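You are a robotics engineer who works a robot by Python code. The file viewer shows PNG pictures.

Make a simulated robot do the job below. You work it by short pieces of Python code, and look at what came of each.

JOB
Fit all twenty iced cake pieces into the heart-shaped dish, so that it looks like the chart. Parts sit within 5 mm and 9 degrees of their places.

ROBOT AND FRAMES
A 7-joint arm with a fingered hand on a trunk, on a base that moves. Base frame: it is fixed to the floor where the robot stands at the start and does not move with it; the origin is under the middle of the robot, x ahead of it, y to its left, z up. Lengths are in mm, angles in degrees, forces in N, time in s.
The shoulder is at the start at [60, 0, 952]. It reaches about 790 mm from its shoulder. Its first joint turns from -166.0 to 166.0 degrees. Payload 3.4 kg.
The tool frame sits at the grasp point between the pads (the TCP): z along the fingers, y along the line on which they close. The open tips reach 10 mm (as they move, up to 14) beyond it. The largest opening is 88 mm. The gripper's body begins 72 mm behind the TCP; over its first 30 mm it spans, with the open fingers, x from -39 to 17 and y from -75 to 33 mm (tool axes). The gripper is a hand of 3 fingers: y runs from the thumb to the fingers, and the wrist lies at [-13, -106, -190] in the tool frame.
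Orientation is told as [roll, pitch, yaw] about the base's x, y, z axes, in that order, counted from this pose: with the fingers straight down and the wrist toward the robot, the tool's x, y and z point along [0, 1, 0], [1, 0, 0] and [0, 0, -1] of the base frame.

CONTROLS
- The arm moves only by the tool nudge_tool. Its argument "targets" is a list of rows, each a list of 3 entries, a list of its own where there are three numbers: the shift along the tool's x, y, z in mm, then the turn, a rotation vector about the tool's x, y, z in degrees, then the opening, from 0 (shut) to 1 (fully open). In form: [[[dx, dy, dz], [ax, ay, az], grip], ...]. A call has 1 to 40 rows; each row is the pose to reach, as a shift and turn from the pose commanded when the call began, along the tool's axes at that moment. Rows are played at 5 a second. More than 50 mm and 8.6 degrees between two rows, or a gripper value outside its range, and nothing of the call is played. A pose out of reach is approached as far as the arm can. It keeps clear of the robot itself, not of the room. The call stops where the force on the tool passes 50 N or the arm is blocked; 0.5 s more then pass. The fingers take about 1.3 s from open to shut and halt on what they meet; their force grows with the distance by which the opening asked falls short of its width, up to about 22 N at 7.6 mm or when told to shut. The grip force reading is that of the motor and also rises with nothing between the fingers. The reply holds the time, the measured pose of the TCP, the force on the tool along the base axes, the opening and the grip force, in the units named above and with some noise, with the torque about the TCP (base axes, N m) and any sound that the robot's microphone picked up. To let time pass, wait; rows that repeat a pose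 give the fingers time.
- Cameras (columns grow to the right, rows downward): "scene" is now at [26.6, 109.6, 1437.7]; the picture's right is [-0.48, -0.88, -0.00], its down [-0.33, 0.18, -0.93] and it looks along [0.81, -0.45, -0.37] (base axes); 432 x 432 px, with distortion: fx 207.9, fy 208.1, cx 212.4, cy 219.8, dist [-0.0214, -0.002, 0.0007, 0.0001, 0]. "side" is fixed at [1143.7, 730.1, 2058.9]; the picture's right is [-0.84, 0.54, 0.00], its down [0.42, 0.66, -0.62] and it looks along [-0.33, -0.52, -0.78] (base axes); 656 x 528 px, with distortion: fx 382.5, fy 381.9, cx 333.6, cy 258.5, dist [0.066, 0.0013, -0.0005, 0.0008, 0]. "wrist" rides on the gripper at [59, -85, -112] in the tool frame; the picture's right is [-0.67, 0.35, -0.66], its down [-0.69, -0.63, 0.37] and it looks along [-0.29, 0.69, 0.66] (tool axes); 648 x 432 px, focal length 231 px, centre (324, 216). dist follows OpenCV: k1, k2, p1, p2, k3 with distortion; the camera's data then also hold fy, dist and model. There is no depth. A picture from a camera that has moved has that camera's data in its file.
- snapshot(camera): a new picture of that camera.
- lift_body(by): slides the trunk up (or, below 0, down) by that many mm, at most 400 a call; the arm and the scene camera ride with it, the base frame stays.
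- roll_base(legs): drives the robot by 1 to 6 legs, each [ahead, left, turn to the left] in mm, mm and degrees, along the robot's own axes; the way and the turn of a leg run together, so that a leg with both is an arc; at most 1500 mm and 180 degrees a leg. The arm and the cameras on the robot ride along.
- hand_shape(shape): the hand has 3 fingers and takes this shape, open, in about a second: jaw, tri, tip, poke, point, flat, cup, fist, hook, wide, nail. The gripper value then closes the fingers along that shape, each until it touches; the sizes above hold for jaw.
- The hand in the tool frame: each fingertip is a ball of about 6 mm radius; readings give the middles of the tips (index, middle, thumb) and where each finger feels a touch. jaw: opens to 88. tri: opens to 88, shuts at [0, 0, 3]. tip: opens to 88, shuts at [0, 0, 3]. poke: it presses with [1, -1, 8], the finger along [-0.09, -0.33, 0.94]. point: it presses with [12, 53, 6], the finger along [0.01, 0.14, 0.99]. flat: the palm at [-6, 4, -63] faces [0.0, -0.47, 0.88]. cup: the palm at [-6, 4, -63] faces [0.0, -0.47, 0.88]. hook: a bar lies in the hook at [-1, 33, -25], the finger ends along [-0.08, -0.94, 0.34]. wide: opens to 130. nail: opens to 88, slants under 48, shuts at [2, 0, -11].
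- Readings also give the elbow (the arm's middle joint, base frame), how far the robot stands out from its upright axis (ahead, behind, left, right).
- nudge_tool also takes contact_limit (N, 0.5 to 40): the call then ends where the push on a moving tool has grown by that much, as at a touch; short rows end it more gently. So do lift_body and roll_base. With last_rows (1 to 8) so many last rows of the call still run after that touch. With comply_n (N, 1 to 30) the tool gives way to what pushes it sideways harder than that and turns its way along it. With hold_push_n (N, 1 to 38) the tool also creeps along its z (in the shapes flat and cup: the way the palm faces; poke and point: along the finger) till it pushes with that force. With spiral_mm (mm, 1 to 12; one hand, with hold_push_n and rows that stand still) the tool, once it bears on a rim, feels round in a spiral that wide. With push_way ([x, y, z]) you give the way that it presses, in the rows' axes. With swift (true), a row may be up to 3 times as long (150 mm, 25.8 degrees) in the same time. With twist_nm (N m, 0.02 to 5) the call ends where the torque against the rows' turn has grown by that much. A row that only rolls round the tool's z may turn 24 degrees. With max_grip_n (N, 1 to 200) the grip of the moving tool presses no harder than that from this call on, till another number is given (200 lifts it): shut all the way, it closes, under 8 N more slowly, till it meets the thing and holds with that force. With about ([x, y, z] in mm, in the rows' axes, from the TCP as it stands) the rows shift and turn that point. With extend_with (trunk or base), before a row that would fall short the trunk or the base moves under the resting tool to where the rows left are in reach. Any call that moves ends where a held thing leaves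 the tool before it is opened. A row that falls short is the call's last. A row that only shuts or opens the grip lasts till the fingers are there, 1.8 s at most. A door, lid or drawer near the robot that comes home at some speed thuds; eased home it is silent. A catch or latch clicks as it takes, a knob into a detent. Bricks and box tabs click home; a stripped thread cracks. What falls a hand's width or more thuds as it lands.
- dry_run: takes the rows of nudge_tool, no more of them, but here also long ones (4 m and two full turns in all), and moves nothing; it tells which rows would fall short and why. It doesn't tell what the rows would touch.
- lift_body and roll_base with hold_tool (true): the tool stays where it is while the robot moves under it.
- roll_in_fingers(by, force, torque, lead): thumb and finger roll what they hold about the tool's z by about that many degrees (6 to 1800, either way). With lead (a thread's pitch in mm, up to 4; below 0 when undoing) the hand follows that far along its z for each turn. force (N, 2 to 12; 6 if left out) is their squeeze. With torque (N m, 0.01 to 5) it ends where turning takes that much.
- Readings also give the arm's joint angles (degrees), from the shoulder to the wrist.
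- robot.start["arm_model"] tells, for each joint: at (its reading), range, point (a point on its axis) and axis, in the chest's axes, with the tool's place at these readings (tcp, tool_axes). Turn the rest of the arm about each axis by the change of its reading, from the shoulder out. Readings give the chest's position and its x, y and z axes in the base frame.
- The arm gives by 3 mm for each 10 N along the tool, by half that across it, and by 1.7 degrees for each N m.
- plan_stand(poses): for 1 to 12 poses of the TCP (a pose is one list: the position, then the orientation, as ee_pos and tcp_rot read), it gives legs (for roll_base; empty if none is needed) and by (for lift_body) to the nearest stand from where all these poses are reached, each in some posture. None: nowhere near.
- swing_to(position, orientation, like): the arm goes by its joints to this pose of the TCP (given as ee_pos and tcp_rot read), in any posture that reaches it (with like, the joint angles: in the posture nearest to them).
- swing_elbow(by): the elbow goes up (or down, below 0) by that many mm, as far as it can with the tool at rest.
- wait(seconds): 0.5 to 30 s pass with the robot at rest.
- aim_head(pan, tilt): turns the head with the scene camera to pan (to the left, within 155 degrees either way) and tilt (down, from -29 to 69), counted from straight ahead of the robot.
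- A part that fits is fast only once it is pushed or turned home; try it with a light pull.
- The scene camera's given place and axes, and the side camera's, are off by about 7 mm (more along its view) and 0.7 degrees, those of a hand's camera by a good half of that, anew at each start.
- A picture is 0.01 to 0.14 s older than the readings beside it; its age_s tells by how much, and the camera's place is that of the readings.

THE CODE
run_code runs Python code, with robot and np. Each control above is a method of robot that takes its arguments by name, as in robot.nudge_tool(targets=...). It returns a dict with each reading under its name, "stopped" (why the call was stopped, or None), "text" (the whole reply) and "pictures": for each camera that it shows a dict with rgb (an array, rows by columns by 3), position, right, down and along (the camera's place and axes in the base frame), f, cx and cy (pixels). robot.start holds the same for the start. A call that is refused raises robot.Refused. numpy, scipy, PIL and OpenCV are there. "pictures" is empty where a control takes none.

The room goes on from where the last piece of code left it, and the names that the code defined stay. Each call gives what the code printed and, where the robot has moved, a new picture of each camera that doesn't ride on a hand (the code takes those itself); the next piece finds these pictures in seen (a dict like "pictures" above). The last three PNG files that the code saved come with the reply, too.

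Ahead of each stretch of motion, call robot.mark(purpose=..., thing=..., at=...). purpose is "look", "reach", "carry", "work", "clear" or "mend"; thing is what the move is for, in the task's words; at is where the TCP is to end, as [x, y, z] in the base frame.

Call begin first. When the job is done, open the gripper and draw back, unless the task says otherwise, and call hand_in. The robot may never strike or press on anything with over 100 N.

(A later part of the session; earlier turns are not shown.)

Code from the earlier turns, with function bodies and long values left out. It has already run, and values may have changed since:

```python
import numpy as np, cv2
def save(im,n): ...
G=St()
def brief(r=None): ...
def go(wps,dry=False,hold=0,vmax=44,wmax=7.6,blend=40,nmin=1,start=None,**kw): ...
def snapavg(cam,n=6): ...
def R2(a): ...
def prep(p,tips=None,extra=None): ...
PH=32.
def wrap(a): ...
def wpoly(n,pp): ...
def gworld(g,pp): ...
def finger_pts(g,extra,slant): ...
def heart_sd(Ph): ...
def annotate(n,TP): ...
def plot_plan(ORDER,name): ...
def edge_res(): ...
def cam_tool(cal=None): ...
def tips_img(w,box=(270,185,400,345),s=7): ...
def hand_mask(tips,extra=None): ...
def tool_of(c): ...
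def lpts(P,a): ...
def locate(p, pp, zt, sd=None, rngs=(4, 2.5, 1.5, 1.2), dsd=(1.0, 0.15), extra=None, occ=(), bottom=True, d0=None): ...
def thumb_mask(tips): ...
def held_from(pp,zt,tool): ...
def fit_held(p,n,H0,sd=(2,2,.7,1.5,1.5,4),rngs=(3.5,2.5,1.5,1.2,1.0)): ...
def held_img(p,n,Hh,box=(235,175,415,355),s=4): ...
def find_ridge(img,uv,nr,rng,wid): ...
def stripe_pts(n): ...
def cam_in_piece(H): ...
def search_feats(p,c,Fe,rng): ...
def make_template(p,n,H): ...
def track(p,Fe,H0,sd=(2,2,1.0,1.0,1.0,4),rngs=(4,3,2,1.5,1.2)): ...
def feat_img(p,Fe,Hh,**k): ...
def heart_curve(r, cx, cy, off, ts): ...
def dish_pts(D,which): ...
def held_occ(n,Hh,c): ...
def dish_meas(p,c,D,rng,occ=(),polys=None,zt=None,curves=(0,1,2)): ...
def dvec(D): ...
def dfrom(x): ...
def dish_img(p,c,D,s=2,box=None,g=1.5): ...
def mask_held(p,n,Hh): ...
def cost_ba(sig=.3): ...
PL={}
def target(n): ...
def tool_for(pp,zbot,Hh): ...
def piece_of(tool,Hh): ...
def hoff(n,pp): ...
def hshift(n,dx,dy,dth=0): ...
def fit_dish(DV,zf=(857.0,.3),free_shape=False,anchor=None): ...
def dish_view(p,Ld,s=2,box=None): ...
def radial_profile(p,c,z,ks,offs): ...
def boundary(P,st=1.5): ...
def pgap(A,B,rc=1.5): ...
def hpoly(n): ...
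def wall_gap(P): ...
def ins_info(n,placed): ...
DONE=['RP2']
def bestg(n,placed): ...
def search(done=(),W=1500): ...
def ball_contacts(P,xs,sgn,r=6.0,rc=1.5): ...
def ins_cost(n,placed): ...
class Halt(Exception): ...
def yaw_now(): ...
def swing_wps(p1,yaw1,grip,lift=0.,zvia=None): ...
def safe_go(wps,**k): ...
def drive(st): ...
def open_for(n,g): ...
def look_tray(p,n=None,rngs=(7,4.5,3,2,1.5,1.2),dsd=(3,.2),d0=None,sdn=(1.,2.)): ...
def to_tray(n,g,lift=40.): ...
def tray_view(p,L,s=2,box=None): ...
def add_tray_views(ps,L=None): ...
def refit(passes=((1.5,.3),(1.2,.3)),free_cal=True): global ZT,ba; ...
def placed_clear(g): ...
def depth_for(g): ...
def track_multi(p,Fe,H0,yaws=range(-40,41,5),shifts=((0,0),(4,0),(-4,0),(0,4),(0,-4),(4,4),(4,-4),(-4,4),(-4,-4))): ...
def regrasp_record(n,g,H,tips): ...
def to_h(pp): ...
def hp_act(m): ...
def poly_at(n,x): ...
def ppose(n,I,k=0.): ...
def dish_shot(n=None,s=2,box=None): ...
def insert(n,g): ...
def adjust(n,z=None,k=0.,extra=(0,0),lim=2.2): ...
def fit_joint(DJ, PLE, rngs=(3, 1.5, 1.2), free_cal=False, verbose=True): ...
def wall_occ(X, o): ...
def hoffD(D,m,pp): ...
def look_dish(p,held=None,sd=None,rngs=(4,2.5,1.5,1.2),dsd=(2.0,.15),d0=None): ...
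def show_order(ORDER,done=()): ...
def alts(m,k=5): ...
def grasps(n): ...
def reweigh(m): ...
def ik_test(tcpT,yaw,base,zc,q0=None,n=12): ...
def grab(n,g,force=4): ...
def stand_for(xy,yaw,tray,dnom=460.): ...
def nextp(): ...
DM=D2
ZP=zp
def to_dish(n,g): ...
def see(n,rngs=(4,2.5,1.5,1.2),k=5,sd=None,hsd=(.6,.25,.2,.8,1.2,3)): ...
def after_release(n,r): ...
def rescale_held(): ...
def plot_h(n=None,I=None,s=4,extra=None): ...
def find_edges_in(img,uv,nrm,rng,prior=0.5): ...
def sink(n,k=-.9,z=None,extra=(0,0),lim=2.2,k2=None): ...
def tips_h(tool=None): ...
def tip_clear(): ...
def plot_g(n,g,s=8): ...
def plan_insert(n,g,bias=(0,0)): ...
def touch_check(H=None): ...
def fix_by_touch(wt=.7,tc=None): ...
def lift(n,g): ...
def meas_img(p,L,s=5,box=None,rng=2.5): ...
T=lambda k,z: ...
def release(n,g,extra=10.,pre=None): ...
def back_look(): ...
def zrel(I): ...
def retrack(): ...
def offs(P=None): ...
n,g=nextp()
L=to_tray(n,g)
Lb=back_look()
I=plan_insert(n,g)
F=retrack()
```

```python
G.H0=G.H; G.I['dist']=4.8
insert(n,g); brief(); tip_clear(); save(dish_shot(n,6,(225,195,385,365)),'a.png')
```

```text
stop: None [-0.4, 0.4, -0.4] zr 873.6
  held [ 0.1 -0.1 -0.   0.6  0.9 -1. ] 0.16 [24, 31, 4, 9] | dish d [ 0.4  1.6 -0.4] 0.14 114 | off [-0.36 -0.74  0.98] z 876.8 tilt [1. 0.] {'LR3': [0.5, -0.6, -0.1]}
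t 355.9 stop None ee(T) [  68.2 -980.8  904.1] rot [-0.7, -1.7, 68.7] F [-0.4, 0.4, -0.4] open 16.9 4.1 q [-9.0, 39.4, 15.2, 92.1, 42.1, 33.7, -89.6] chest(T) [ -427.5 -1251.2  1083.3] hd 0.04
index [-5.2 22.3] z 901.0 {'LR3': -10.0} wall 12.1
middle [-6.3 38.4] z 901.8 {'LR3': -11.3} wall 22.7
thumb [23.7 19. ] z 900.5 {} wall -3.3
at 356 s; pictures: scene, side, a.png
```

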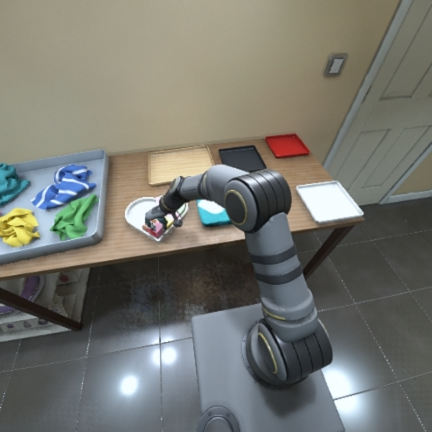

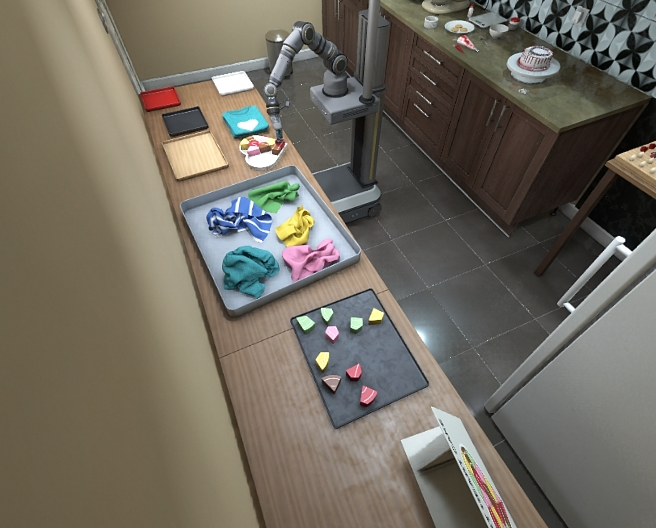

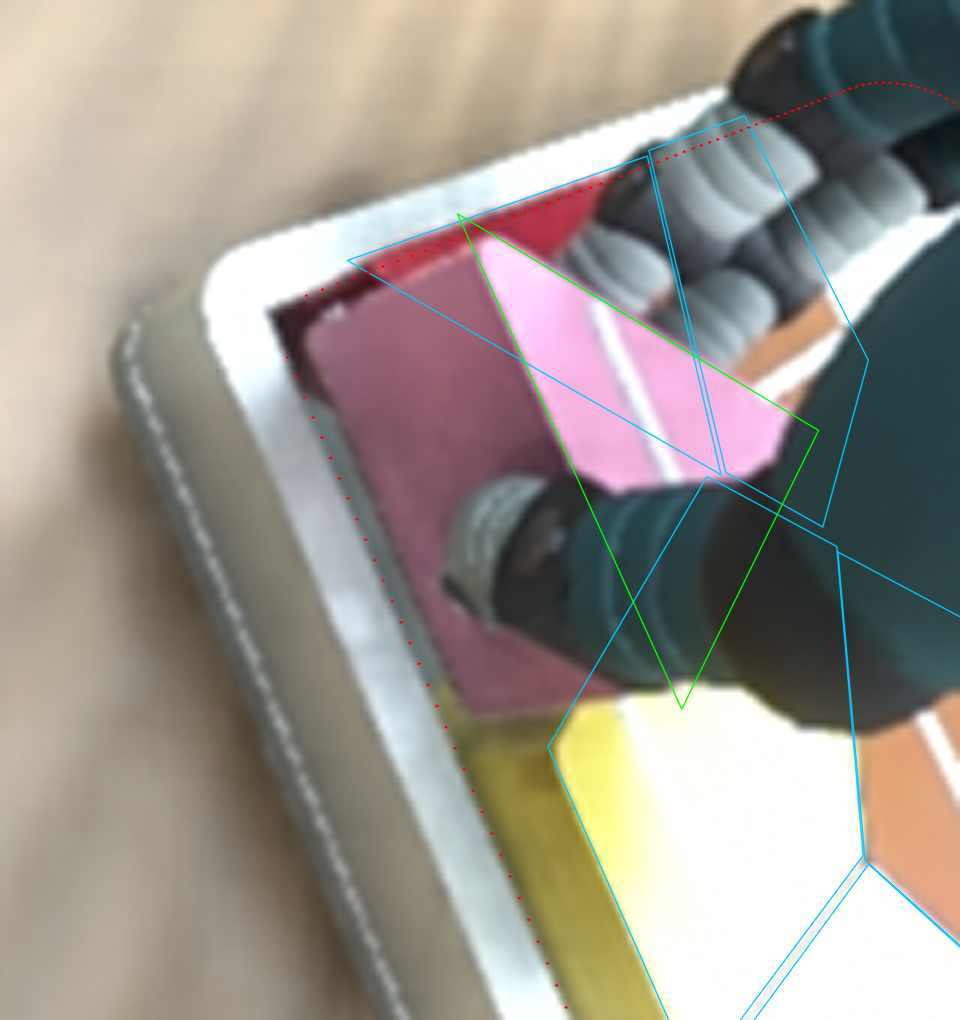

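```python
r=sink(n,-.4,872.9); brief(); tip_clear(); print(G.last['touch'])
o=hoff(n,G.pc[0]); save(dish_shot(n,6,(225,195,385,365)),'b.png')
if r['stopped'] is None and G.pc[1]<873.6 and np.abs(o[:2]-G.I['x'][:2]).max()<1.0 and abs(r['wrist_force'][2])<1.6:
    release(n,g,extra=11.); print(offs()); save(dish_shot(None,6,(225,195,385,365)),'a.png')
```

```text
stop: None [0.0, -0.3, -0.3] zr 872.9
  held [ 0.3 -0.1 -0.1  1.2  1.7 -1.9] 0.18 [26, 32, 3, 10] | dish d [1.  2.3 0.1] 0.15 101 | off [-0.34 -0.59  0.93] z 872.9 tilt [1.  0.6] {'LR3': [0.5, -0.7, 0.0], 'RY1': [0.0, 0.5, -0.2]}
t 357.1 stop None ee(T) [  69.7 -981.   900.4] rot [-1.9, -1.9, 67.7] F [0.0, -0.3, -0.3] open 16.9 4.1 q [-8.9, 39.2, 15.7, 93.4, 42.8, 31.1, -90.4] chest(T) [ -427.5 -1251.2  1083.3] hd 0.05
index [-5.4 23.1] z 897.0 {'LR3': -10.2} wall 12.5
middle [-6.  38.7] z 896.6 {'LR3': -10.9} wall 23.2
thumb [23.4 19.3] z 896.5 {} wall -2.9
[[4.1, 7.5, 4.4], [-10.3, 11.7, 3.9], [-1.7, -14.3, 3.4]]
released RP3 touch None track [-2.13  1.68  0.1 ] off [-1.07  1.66  0.19] z 856.8 tilt [-3.5 -2.5] 0.22 [25, 37, 3, 9]
{'RP2': [0.2, -0.6, 0.4], 'LR3': [-0.0, -1.1, -0.4], 'RY1': [0.1, 0.2, -2.2], 'RB1': [1.0, -0.6, 0.1], 'RG2': [0.4, -1.5, -0.0], 'LB2': [-0.5, -1.1, -0.0], 'RR1': [0.7, 0.9, 2.7], 'RB2': [0.6, -1.9, 0.7], 'RY2': [1.2, -0.5, 0.3], 'RP1': [-0.4, -1.3, -1.0], 'RP3': [-1.1, 1.7, 0.2]}
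at 359 s; pictures: scene, side, b.png, a.png
```

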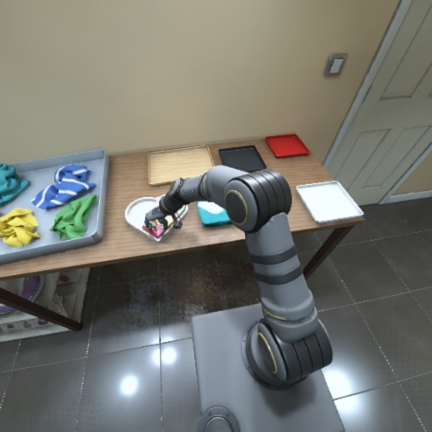

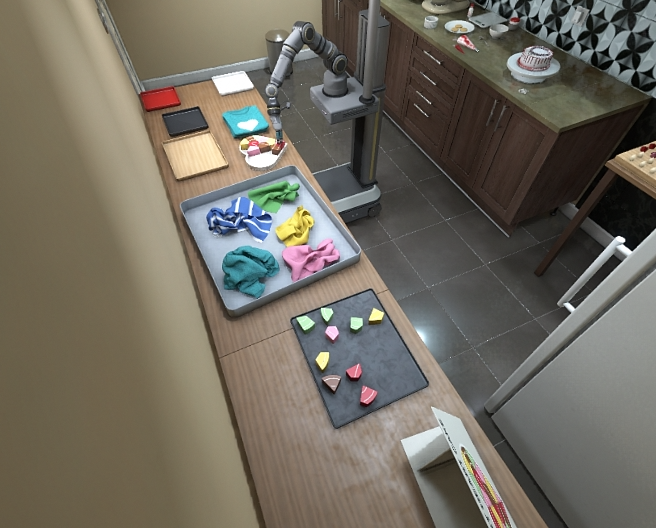

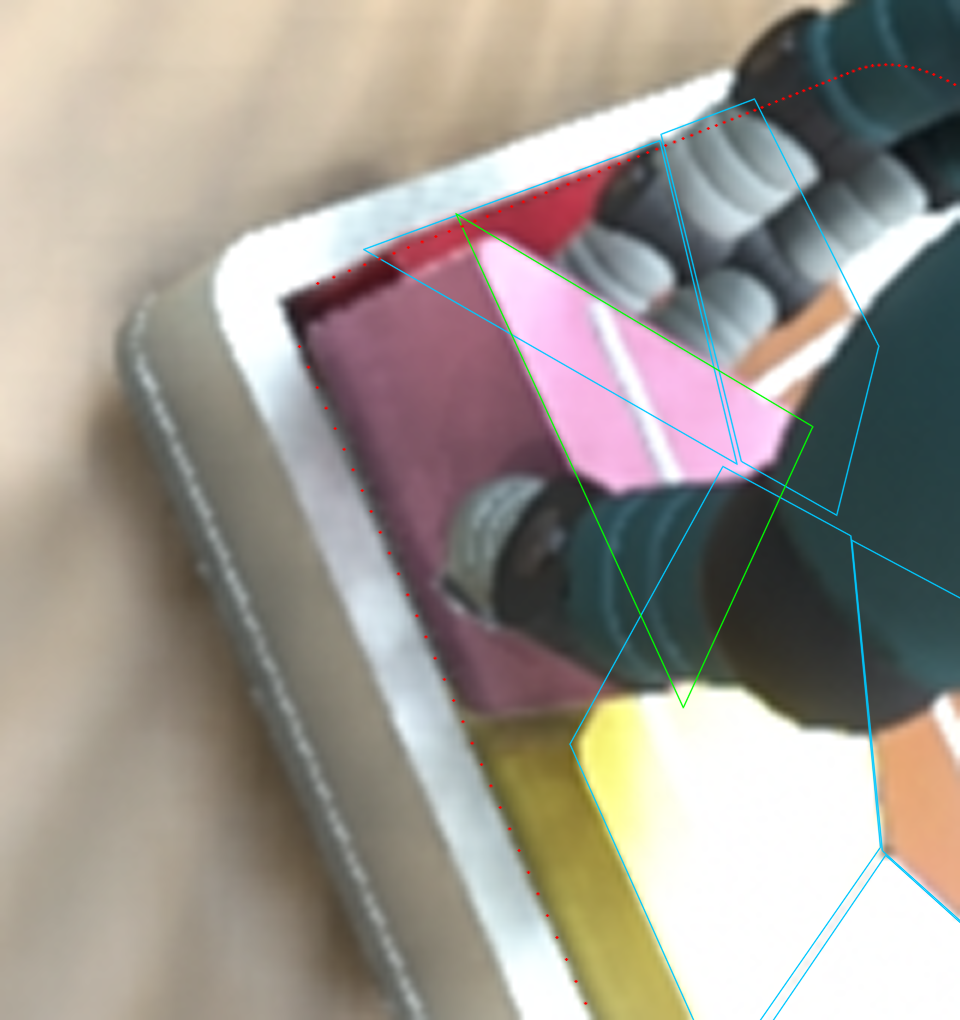

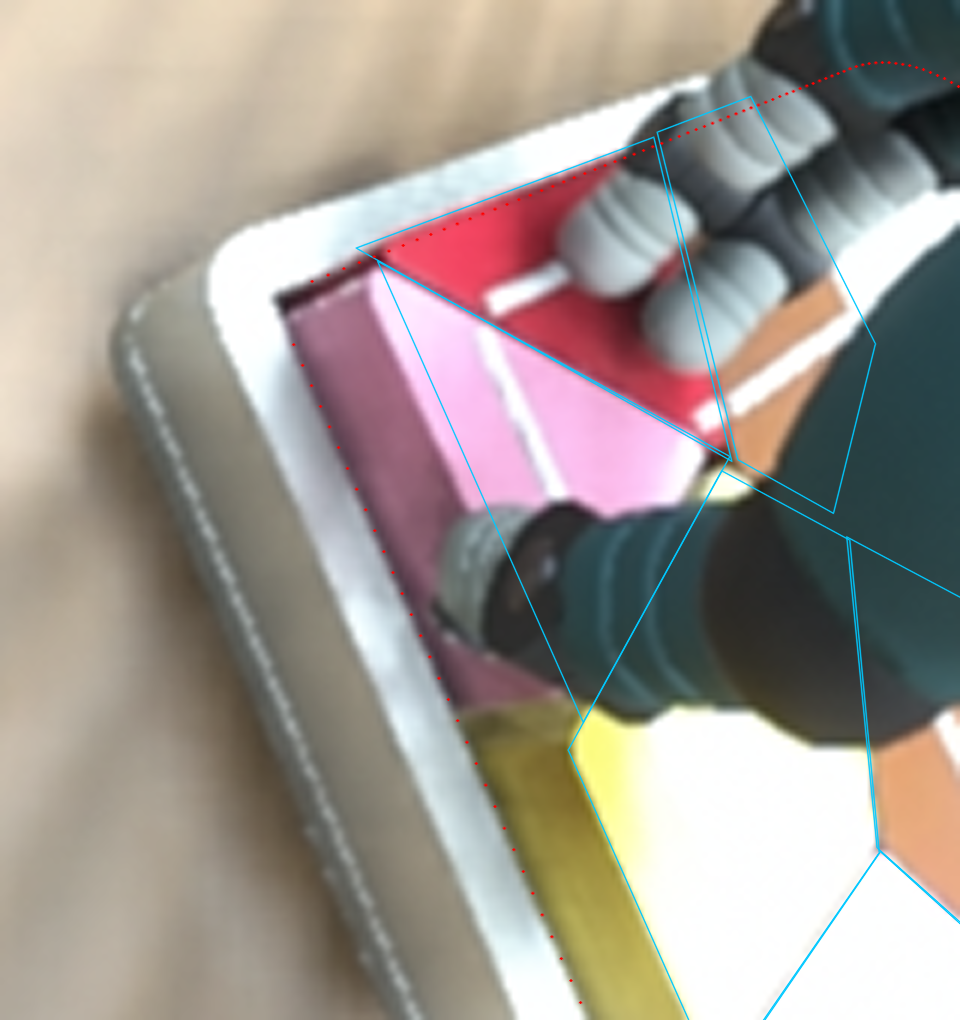

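```python
def subF(Fe,k): return {a:(v[k] if isinstance(v,np.ndarray) else v) for a,v in Fe.items()}
def after_release(n,r):
    p=prep(snapavg('wrist',5)); H0=held_from(G.pc0[0],ZP+PH,G.L['tool']); L=look_dish(p,(n,H0),dsd=(2.5,.15))
    H0=held_from(G.pc0[0],ZP+PH,L['tool']); s=.5 if G.pc0[1]<ZP+4 else .9
    F=track(p,subF(G.Fe,G.Fe['kind']%2==1),H0,sd=(s,s,1.0,.8,.8,2),rngs=(4,3,2,1.5,1.2)); pc=piece_of(L['tool'],F['H'])
    PL[n]=pc[0]; L=look_dish(p,sd={n:(.4,1.)},rngs=(3,2,1.5,1.2),dsd=(2.5,.15)); PL.update(L['pp']); G.p,G.L=p,L; G.Hrel=F['H']
    if n not in DONE: DONE.append(n)
    print('released',n,'touch',r.get('touch'),'track',hoff(n,pc[0]),'off',hoff(n,PL[n]),'z',round(pc[1],1),'tilt',pc[2].round(1),F['med'],F['n'])
del PL[n]; PL['LR3']=hshift('LR3',-.6,-1.3,-.6); after_release(n,G.last); print(offs())
save(dish_shot(None,6,(225,195,385,365)),'b.png')
n,g=nextp(); L=to_tray(n,g)
save(tray_view(G.hov,L),'a.png'); save(plot_g(n,g,5),'c.png'); Lb=back_look()
```

```text
released RP3 touch None track [-0.71 -1.2   1.43] off [-0.62 -1.36  1.16] z 858.1 tilt [-0.1 -0.1] 0.07 [0, 38, 0, 10]
{'RP2': [0.1, -0.8, 0.5], 'LR3': [0.1, -1.0, -0.4], 'RY1': [-0.2, 0.0, -2.4], 'RB1': [0.9, -0.6, 0.3], 'RG2': [0.4, -1.6, -0.0], 'LB2': [-0.5, -1.0, 0.1], 'RR1': [0.4, 0.9, 2.2], 'RB2': [0.5, -2.0, 0.5], 'RY2': [1.1, -0.5, 0.0], 'RP1': [-0.4, -1.4, -1.0], 'RP3': [-0.6, -1.4, 1.2]}
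stand [-318.   -186.52] [463.9  26.6 -29.1  -0.7]
t 368.8 stop None ee(T) [262.8  29.1 914.2] rot [-0.1, 0.2, -9.9] F [-0.1, 0.5, 0.0] open 49.3 0.2 q [-52.9, 46.3, -36.3, 85.8, 12.8, 22.6, 25.4] chest(T) [-317.4 -193.1 1084.1] hd 0.05
d [ 2.09 -0.5   1.13 -0.04 -0.02 -0.04] med 0.12 piece [ 0.14 -0.09 -0.  ] [0.2  0.18 0.38] 67 0.15639300610258164
{'RP2': 36, 'LR3': 43, 'RY1': 37, 'RB1': 46, 'RG2': 25, 'LB2': 45, 'RR1': 49, 'RB2': 35, 'RY2': 49, 'RP1': 37, 'RP3': 25} 404 {'RP2': [0.3, -0.3, 0.8], 'LR3': [-0.0, -1.1, -0.2], 'RY1': [0.6, 0.4, -2.4], 'RB1': [1.0, -0.1, 0.4], 'RG2': [0.8, -1.3, -0.0], 'LB2': [0.0, -0.6, -0.2], 'RR1': [0.6, 1.4, 1.5], 'RB2': [1.0, -1.6, 0.7], 'RY2': [1.2, -0.4, 0.5], 'RP1': [0.1, -1.3, -1.5], 'RP3': [-0.9, -1.2, 0.8]}
at 369 s; pictures: scene, side, b.png, a.png, c.png
```

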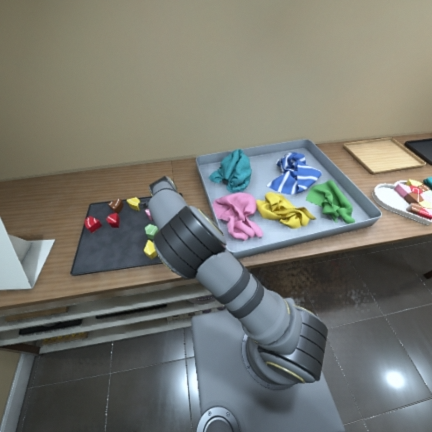

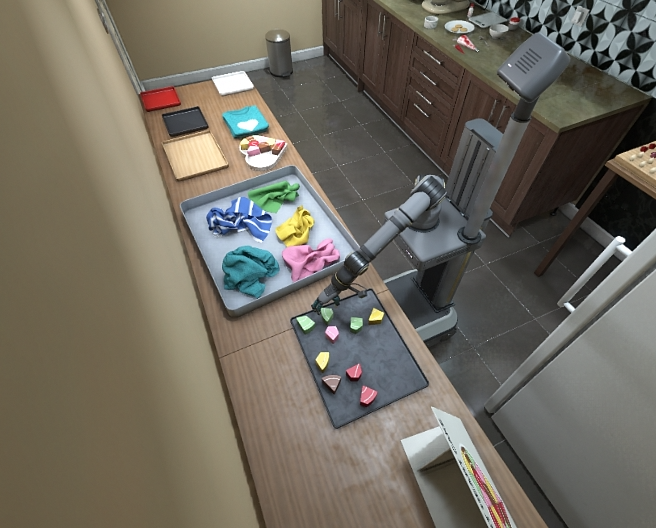

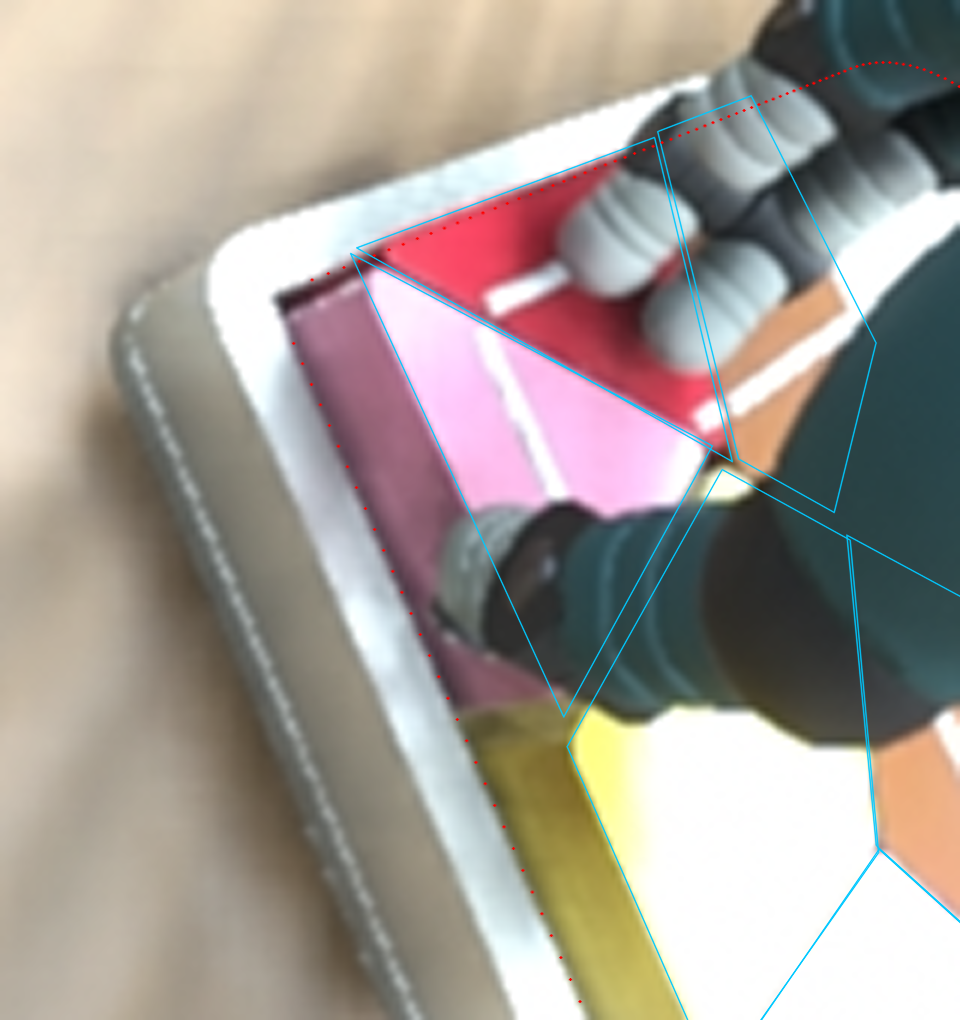

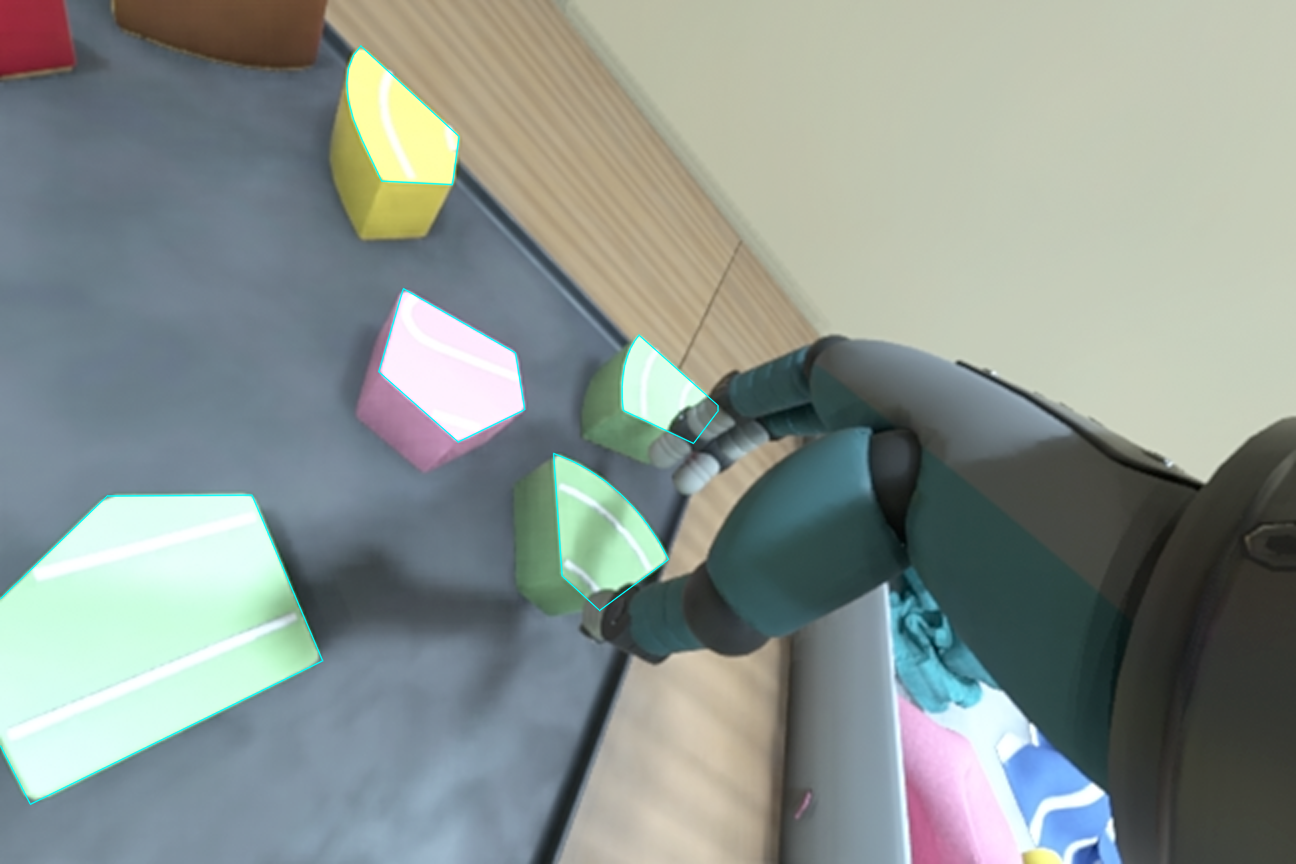

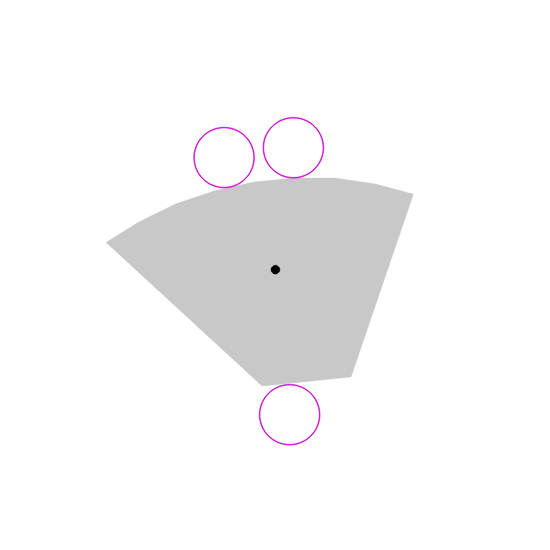

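```python
PL.update(Lb['pp'])
g=dict(g); g['c']=g['c']-1.8*g['ex']
grab(n,g); lift(n,g)
G.fx=None; I=plan_insert(n,g); print(I,zrel(I)); save(plot_h(n,I),'b.png')
to_dish(n,g); print(offs(G.L['pp']),G.L['cnt'])
save(dish_shot(n,2),'c.png'); F=retrack()
```

```text
at grasp, error in tool axes [ 0.07  0.09 -0.64] yaw 0.13
closed 35.4 of 40.9 3.5 touch [[4.6, 18.9, 2.5], [-9.5, 17.9, 4.7], [-0.3, -20.7, 2.8]] moved [ 0.28 -1.39 -0.43  0.46 -0.09  0.68] 0.13 [33, 51, 17, 33] [32, 67, 17, 34]
lifted 34.7 3.7 [ 0.31 -0.44 -0.57  1.15  0.12 -0.67] 0.16 [31, 49, 15, 32] tilt [-0.15  1.95] top z in tool -2.5
touch [(0.28, -5.2), (0.01, -5.4), (-1.63, -5.0)] shift 0.62
{'x': array([-0.4 ,  0.46,  0.5 ]), 'e': array([-0.17,  0.98]), 'dist': 3.6265522984641785, 'mode': 2, 'clear': 2.9, 'fc': np.float64(-19.9), 'rc': np.float64(-24.7), 'ztcp': 902.2, 'mingap': -0.16} 872.9398975460517
{'x': [-0.4, 0.46, 0.5], 'e': [-0.17, 0.98], 'dist': 3.63, 'mode': 2, 'clear': 2.9, 'fc': np.float64(-19.9), 'rc': np.float64(-24.7), 'ztcp': 902.2, 'mingap': -0.16}
stand [-336.   -856.26] [461.3 -24.1  34.9  -0.3] yaw 11
t 380.3 stop None ee(T) [  246.8 -1012.3   925.7] rot [-0.2, -1.6, 3.2] F [0.5, -0.3, -0.4] open 34.3 4.2 q [20.5, 38.4, -4.8, 88.1, 52.1, 30.3, -75.1] chest(T) [-338.1 -856.2 1084.6] hd -0.31
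  held [ 0.  -0.2  0.2 -0.2 -0.8 -1. ] 0.19 [29, 53, 14, 32] | dish d [0.4 0.9 0.6] 0.12 190 | off [-0.23  4.74  1.38] z 896.9 tilt [0.1 1.2] {'RY1': [0.5, -0.3, 0.2], 'RB1': [-0.5, -0.5, -1.1], 'RP1': [-0.0, 1.0, 0.2]}
{'RP2': [0.5, -0.7, 0.3], 'LR3': [-0.0, -1.1, -0.2], 'RY1': [0.9, 1.0, -2.2], 'RB1': [1.6, -0.6, -0.7], 'RG2': [0.8, -1.4, 0.1], 'LB2': [0.0, -0.6, -0.2], 'RR1': [1.0, 1.0, 1.9], 'RB2': [1.2, -1.4, 0.8], 'RY2': [1.2, -0.4, 0.5], 'RP1': [-0.9, -1.4, -1.3], 'RP3': [-0.9, -1.2, 0.8]} {'RP2': 11, 'LR3': 0, 'RY1': 31, 'RB1': 37, 'RG2': 4, 'LB2': 0, 'RR1': 30, 'RB2': 13, 'RY2': 0, 'RP1': 29, 'RP3': 0}
loose track [ 0.  -0.1  0.3 -0.2 -0.7 -1. ] 0.18 [29, 52, 14, 32] [(-0.47, -4.7), (0.09, -4.9), (-0.06, -4.2)]
at 380 s; pictures: scene, side, a.png, b.png, c.png
```

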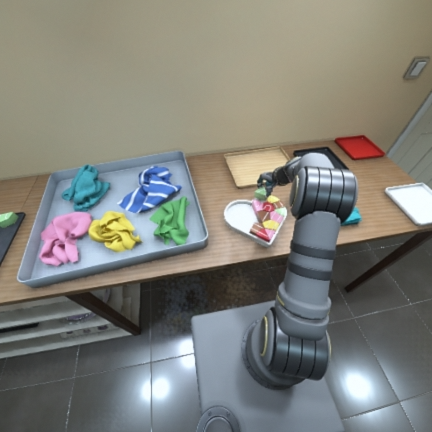

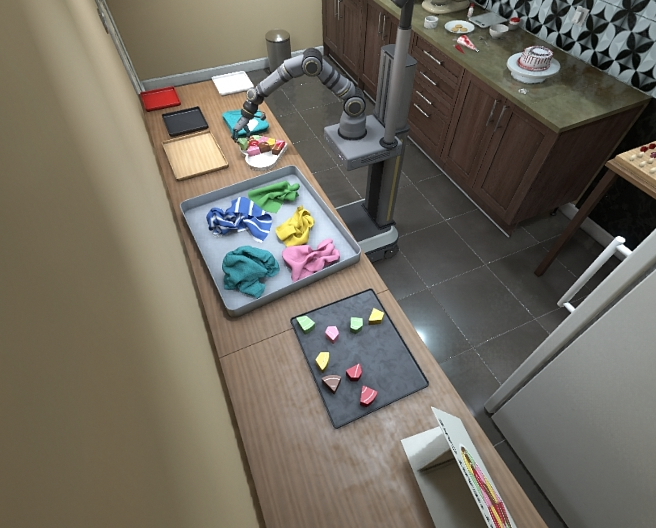

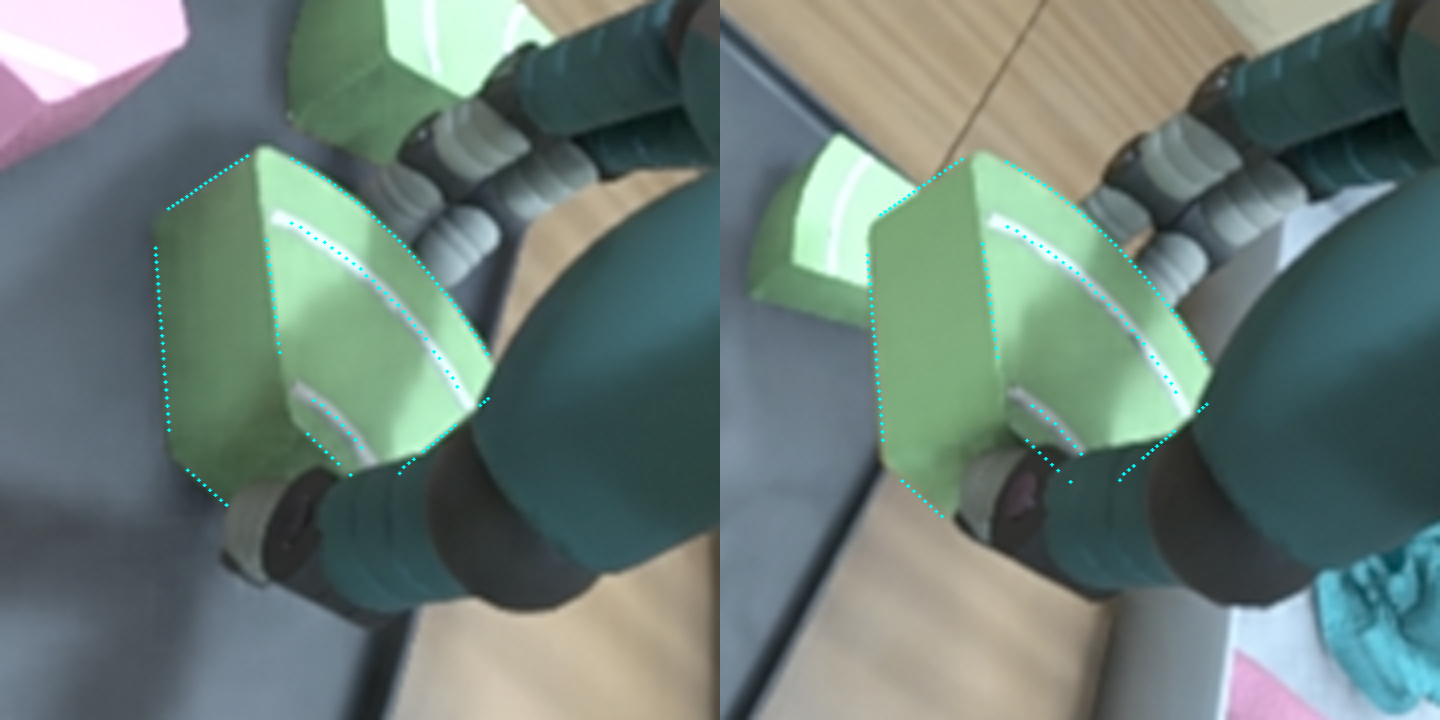

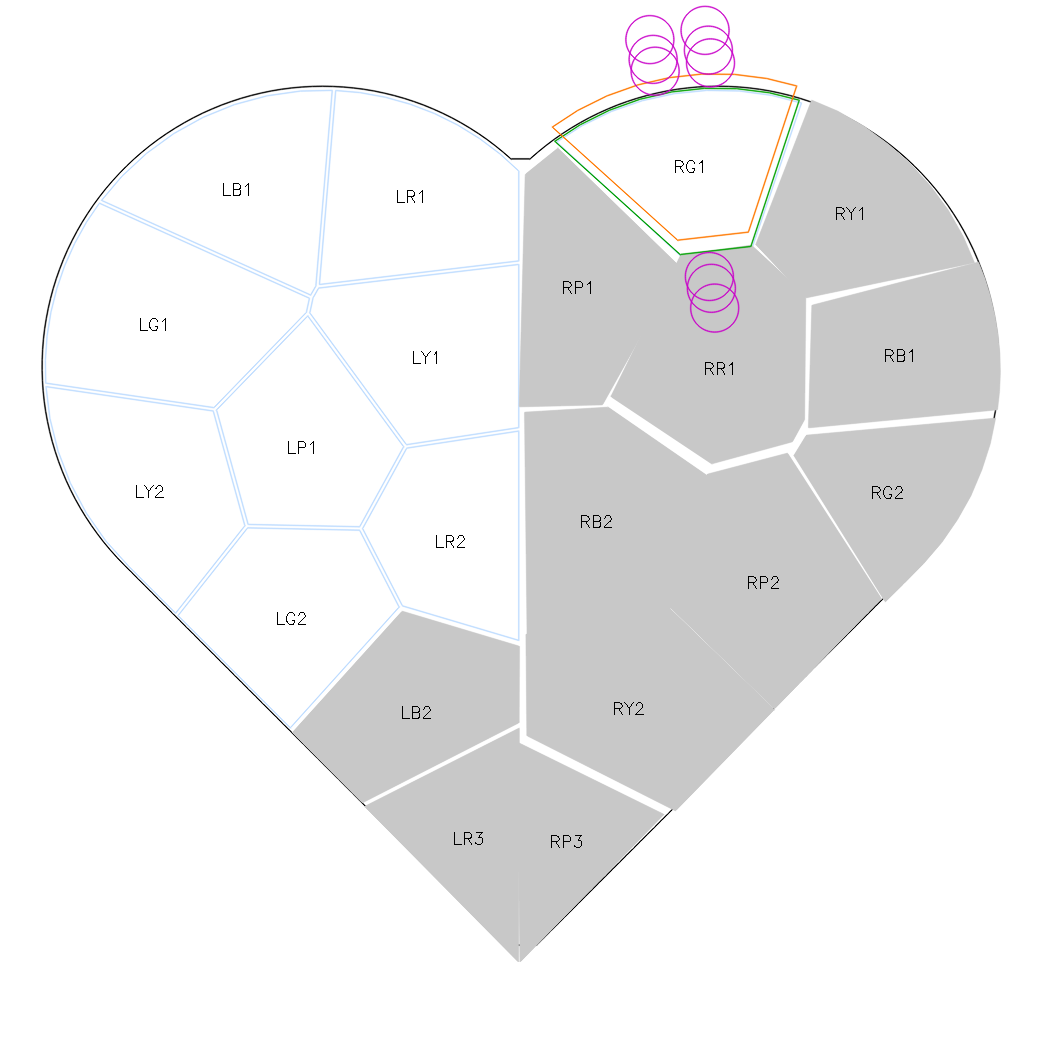

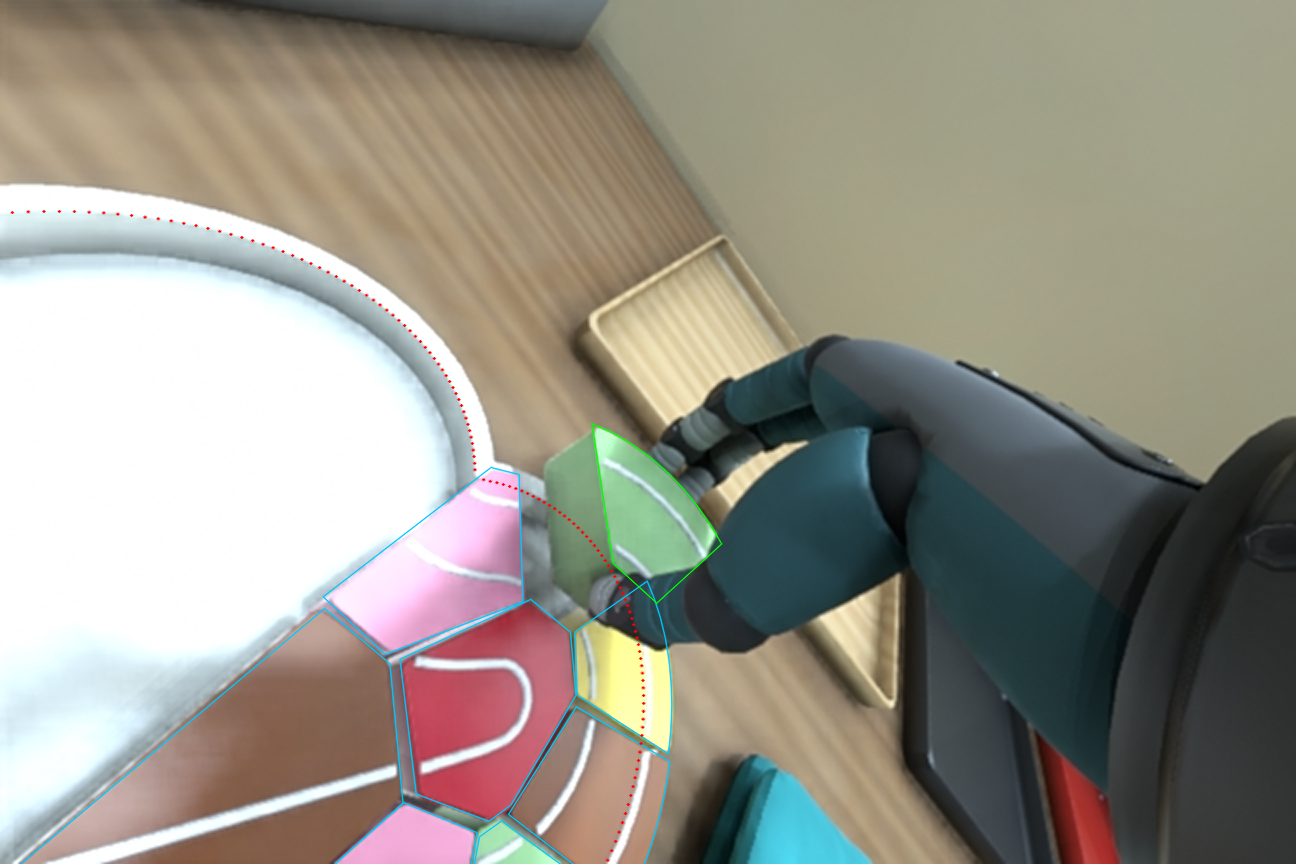

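```python
G.H0=G.H; PL.update(G.L['pp']); G.I['x']=np.array([-.2,.1,.2]); G.I['dist']=4.2
insert(n,g); brief(); tip_clear(); save(dish_shot(n,4,(150,190,400,430)),'a.png')
```

```text
stop: None [-1.0, 0.6, -0.8] zr 873.6
  held [-0.1 -0.   0.   0.2 -0.1  0.5] 0.14 [11, 53, 12, 32] | dish d [0.8 0.9 0.4] 0.09 182 | off [-0.89  0.86 -0.24] z 875.3 tilt [-0.2 -0.2] {'RR1': [0.6, -0.2, 0.6], 'RB2': [-0.6, 0.1, 0.3]}
t 382.2 stop None ee(T) [  243.9 -1013.2   902.7] rot [1.2, -2.1, 2.3] F [-1.0, 0.6, -0.8] open 34.7 4.2 q [23.3, 40.3, -1.7, 89.6, 55.8, 27.8, -79.3] chest(T) [-338.1 -856.2 1084.6] hd -0.31
index [ 34.3 222.3] z 900.3 {} wall -5.8
middle [ 48.2 222.4] z 900.4 {} wall -4.4
thumb [ 46.8 174. ] z 899.8 {'RY1': 7.6, 'RR1': -8.7, 'RP1': 2.1} wall 43.9
at 382 s; pictures: scene, side, a.png
```

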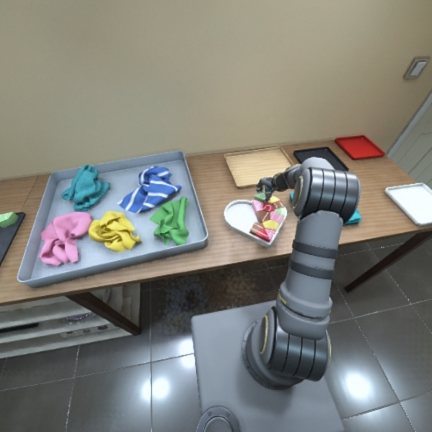

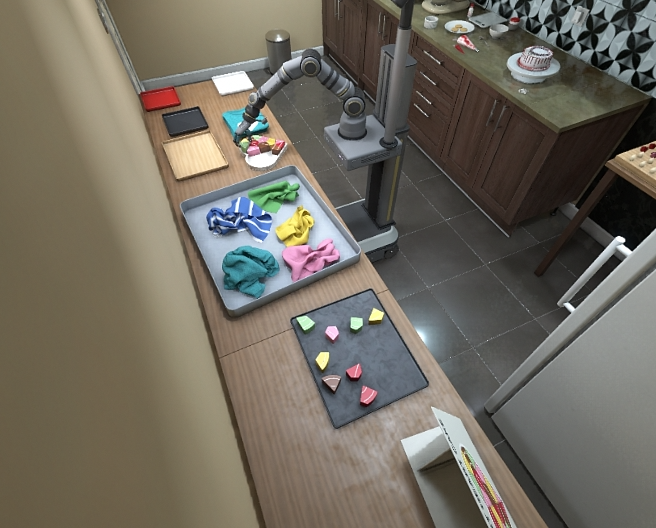

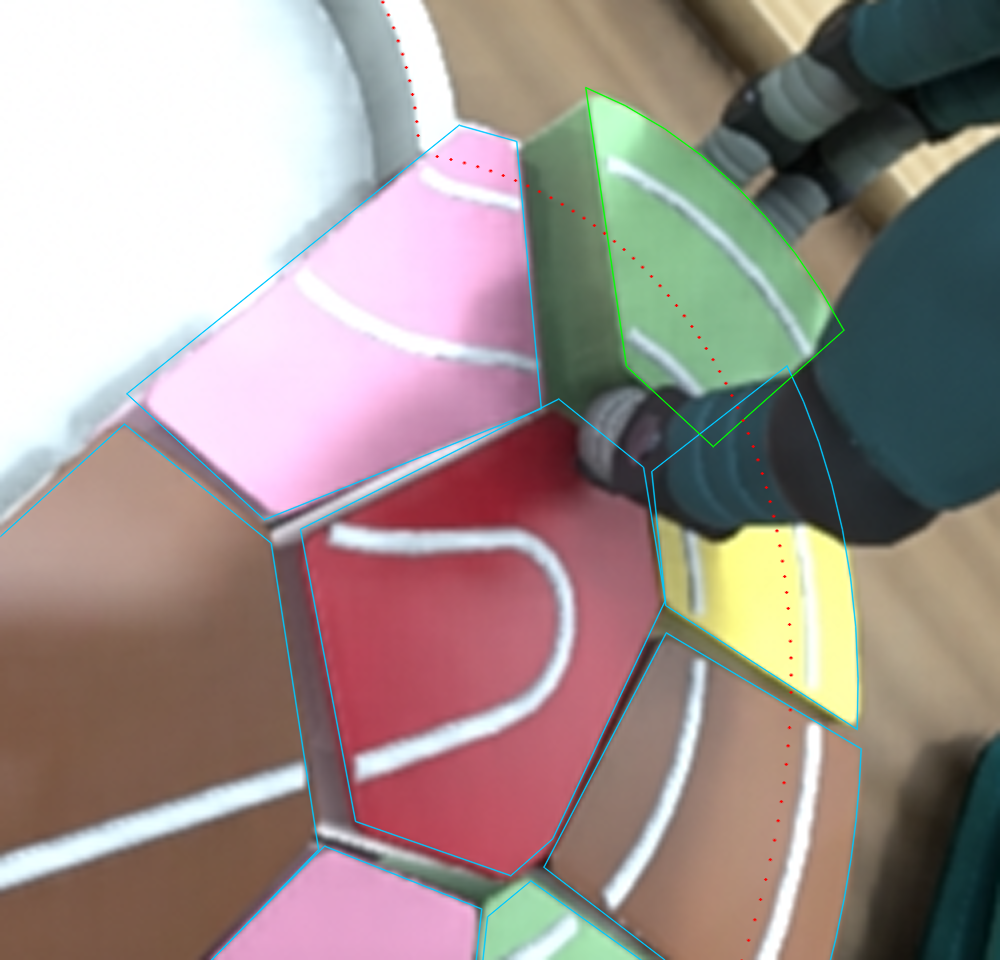

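```python
def sink(n,k=-.9,z=None,extra=(0,0),lim=2.2,k2=None):
    I=G.I; ex=np.r_[R2(DM['pose'][2])@extra,0]; T=lambda k,z:tool_for(ppose(n,I,k)+ex,z,G.H)+(0.,); zr=zrel(I) if z is None else z
    wps=[T(k,max(min(G.pc[1],876.6),875.5))]+([T(k,872.)] if zr<871 else [])+[T(k if k2 is None else k2,zr)]
    r=go(wps,vmax=2.6 if zr<871 else 2.0,blend=.6,start=G.L['tool'],contact_limit=lim); print('  stop:',r['stopped'],r['wrist_force'],'zr',round(zr,1)); see(n); return r
r=sink(n,-.7,873.4); brief(); tip_clear(); print(G.last['touch'])
save(dish_shot(n,4,(150,190,400,430)),'a.png')
```

```text
stop: None [0.3, 0.4, -0.1] zr 873.4
  held [-0.3 -0.   0.   0.  -1.1  1.2] 0.17 [17, 52, 9, 32] | dish d [0.1 0.7 0.5] 0.12 183 | off [ 0.55 -0.76 -0.51] z 873.6 tilt [-0.2  1.3] {'RR1': [0.5, -0.2, 0.6], 'RB2': [-0.5, 0.1, 0.3]}
t 383.5 stop None ee(T) [  241.3 -1015.2   901.3] rot [0.7, -2.0, 2.7] F [0.3, 0.4, -0.1] open 34.7 4.5 q [23.5, 40.3, -1.5, 89.9, 55.7, 27.5, -80.1] chest(T) [-338.1 -856.2 1084.6] hd -0.31
index [ 35.  220.6] z 898.5 {} wall -4.0
middle [ 48.9 220.8] z 898.7 {} wall -2.8
thumb [ 47.9 172.4] z 898.3 {'RY1': 7.4, 'RR1': -10.5, 'RP1': 3.2} wall 45.6
[[4.7, 18.3, 2.7], [-9.4, 18.3, 3.8], [-1.1, -21.9, 2.7]]
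at 383 s; pictures: scene, side, a.png
```

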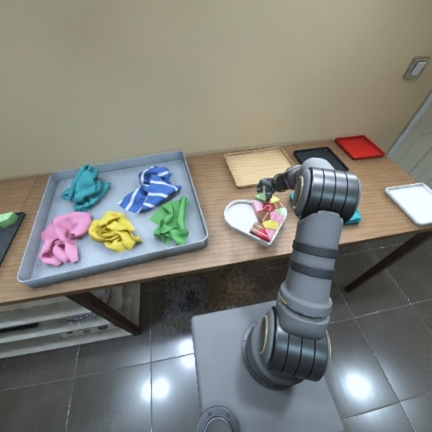

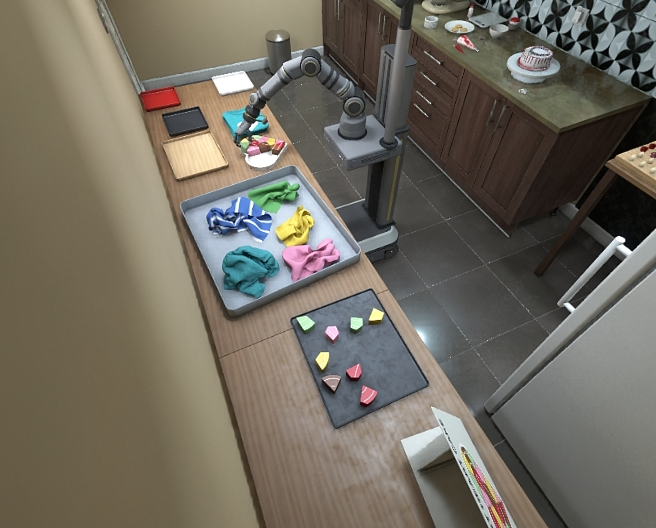

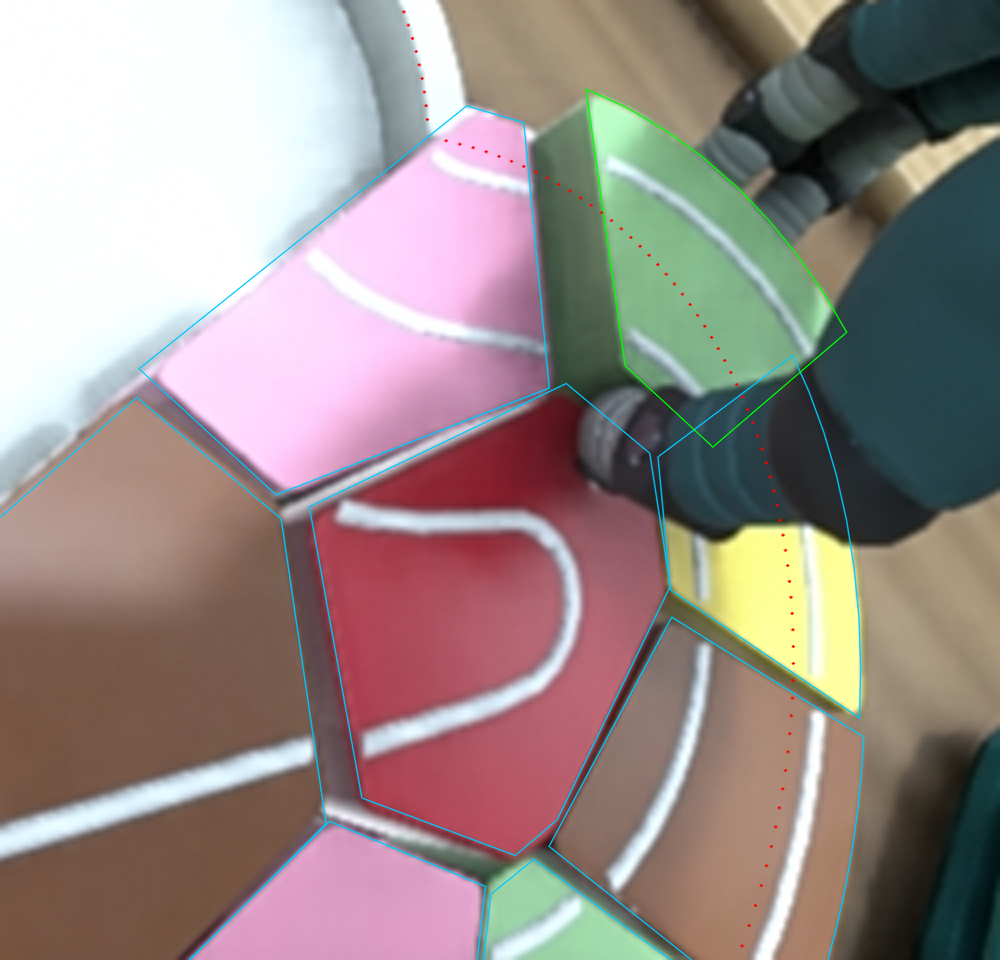

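```python
release(n,g,extra=9.); print(offs()); brief()
save(dish_shot(None,4,(150,190,400,430)),'a.png')
```

```text
released RG1 touch None track [ 1.13  0.21 -0.37] off [ 1.44  0.54 -0.68] z 858.7 tilt [ 0.5 -0.1] 0.14 [0, 58, 0, 30]
{'RP2': [0.5, -1.0, 0.6], 'LR3': [-0.0, -1.1, -0.2], 'RY1': [1.0, 0.9, -2.4], 'RB1': [1.7, -0.8, -1.0], 'RG2': [0.6, -1.4, 0.3], 'LB2': [0.0, -0.6, -0.2], 'RR1': [1.0, 1.4, 2.4], 'RB2': [1.2, -2.0, 1.2], 'RY2': [1.2, -0.4, 0.5], 'RP1': [-1.0, -0.9, -1.0], 'RP3': [-0.9, -1.2, 0.8], 'RG1': [1.4, 0.5, -0.7]}
t 384.6 stop None ee(T) [  241.2 -1015.2   901.3] rot [0.7, -2.0, 2.7] F [-0.6, 0.6, 0.0] open 42.9 0.0 q [23.5, 40.3, -1.5, 89.9, 55.7, 27.5, -80.1] chest(T) [-338.1 -856.2 1084.6] hd -0.31
at 385 s; pictures: scene, side, a.png
```

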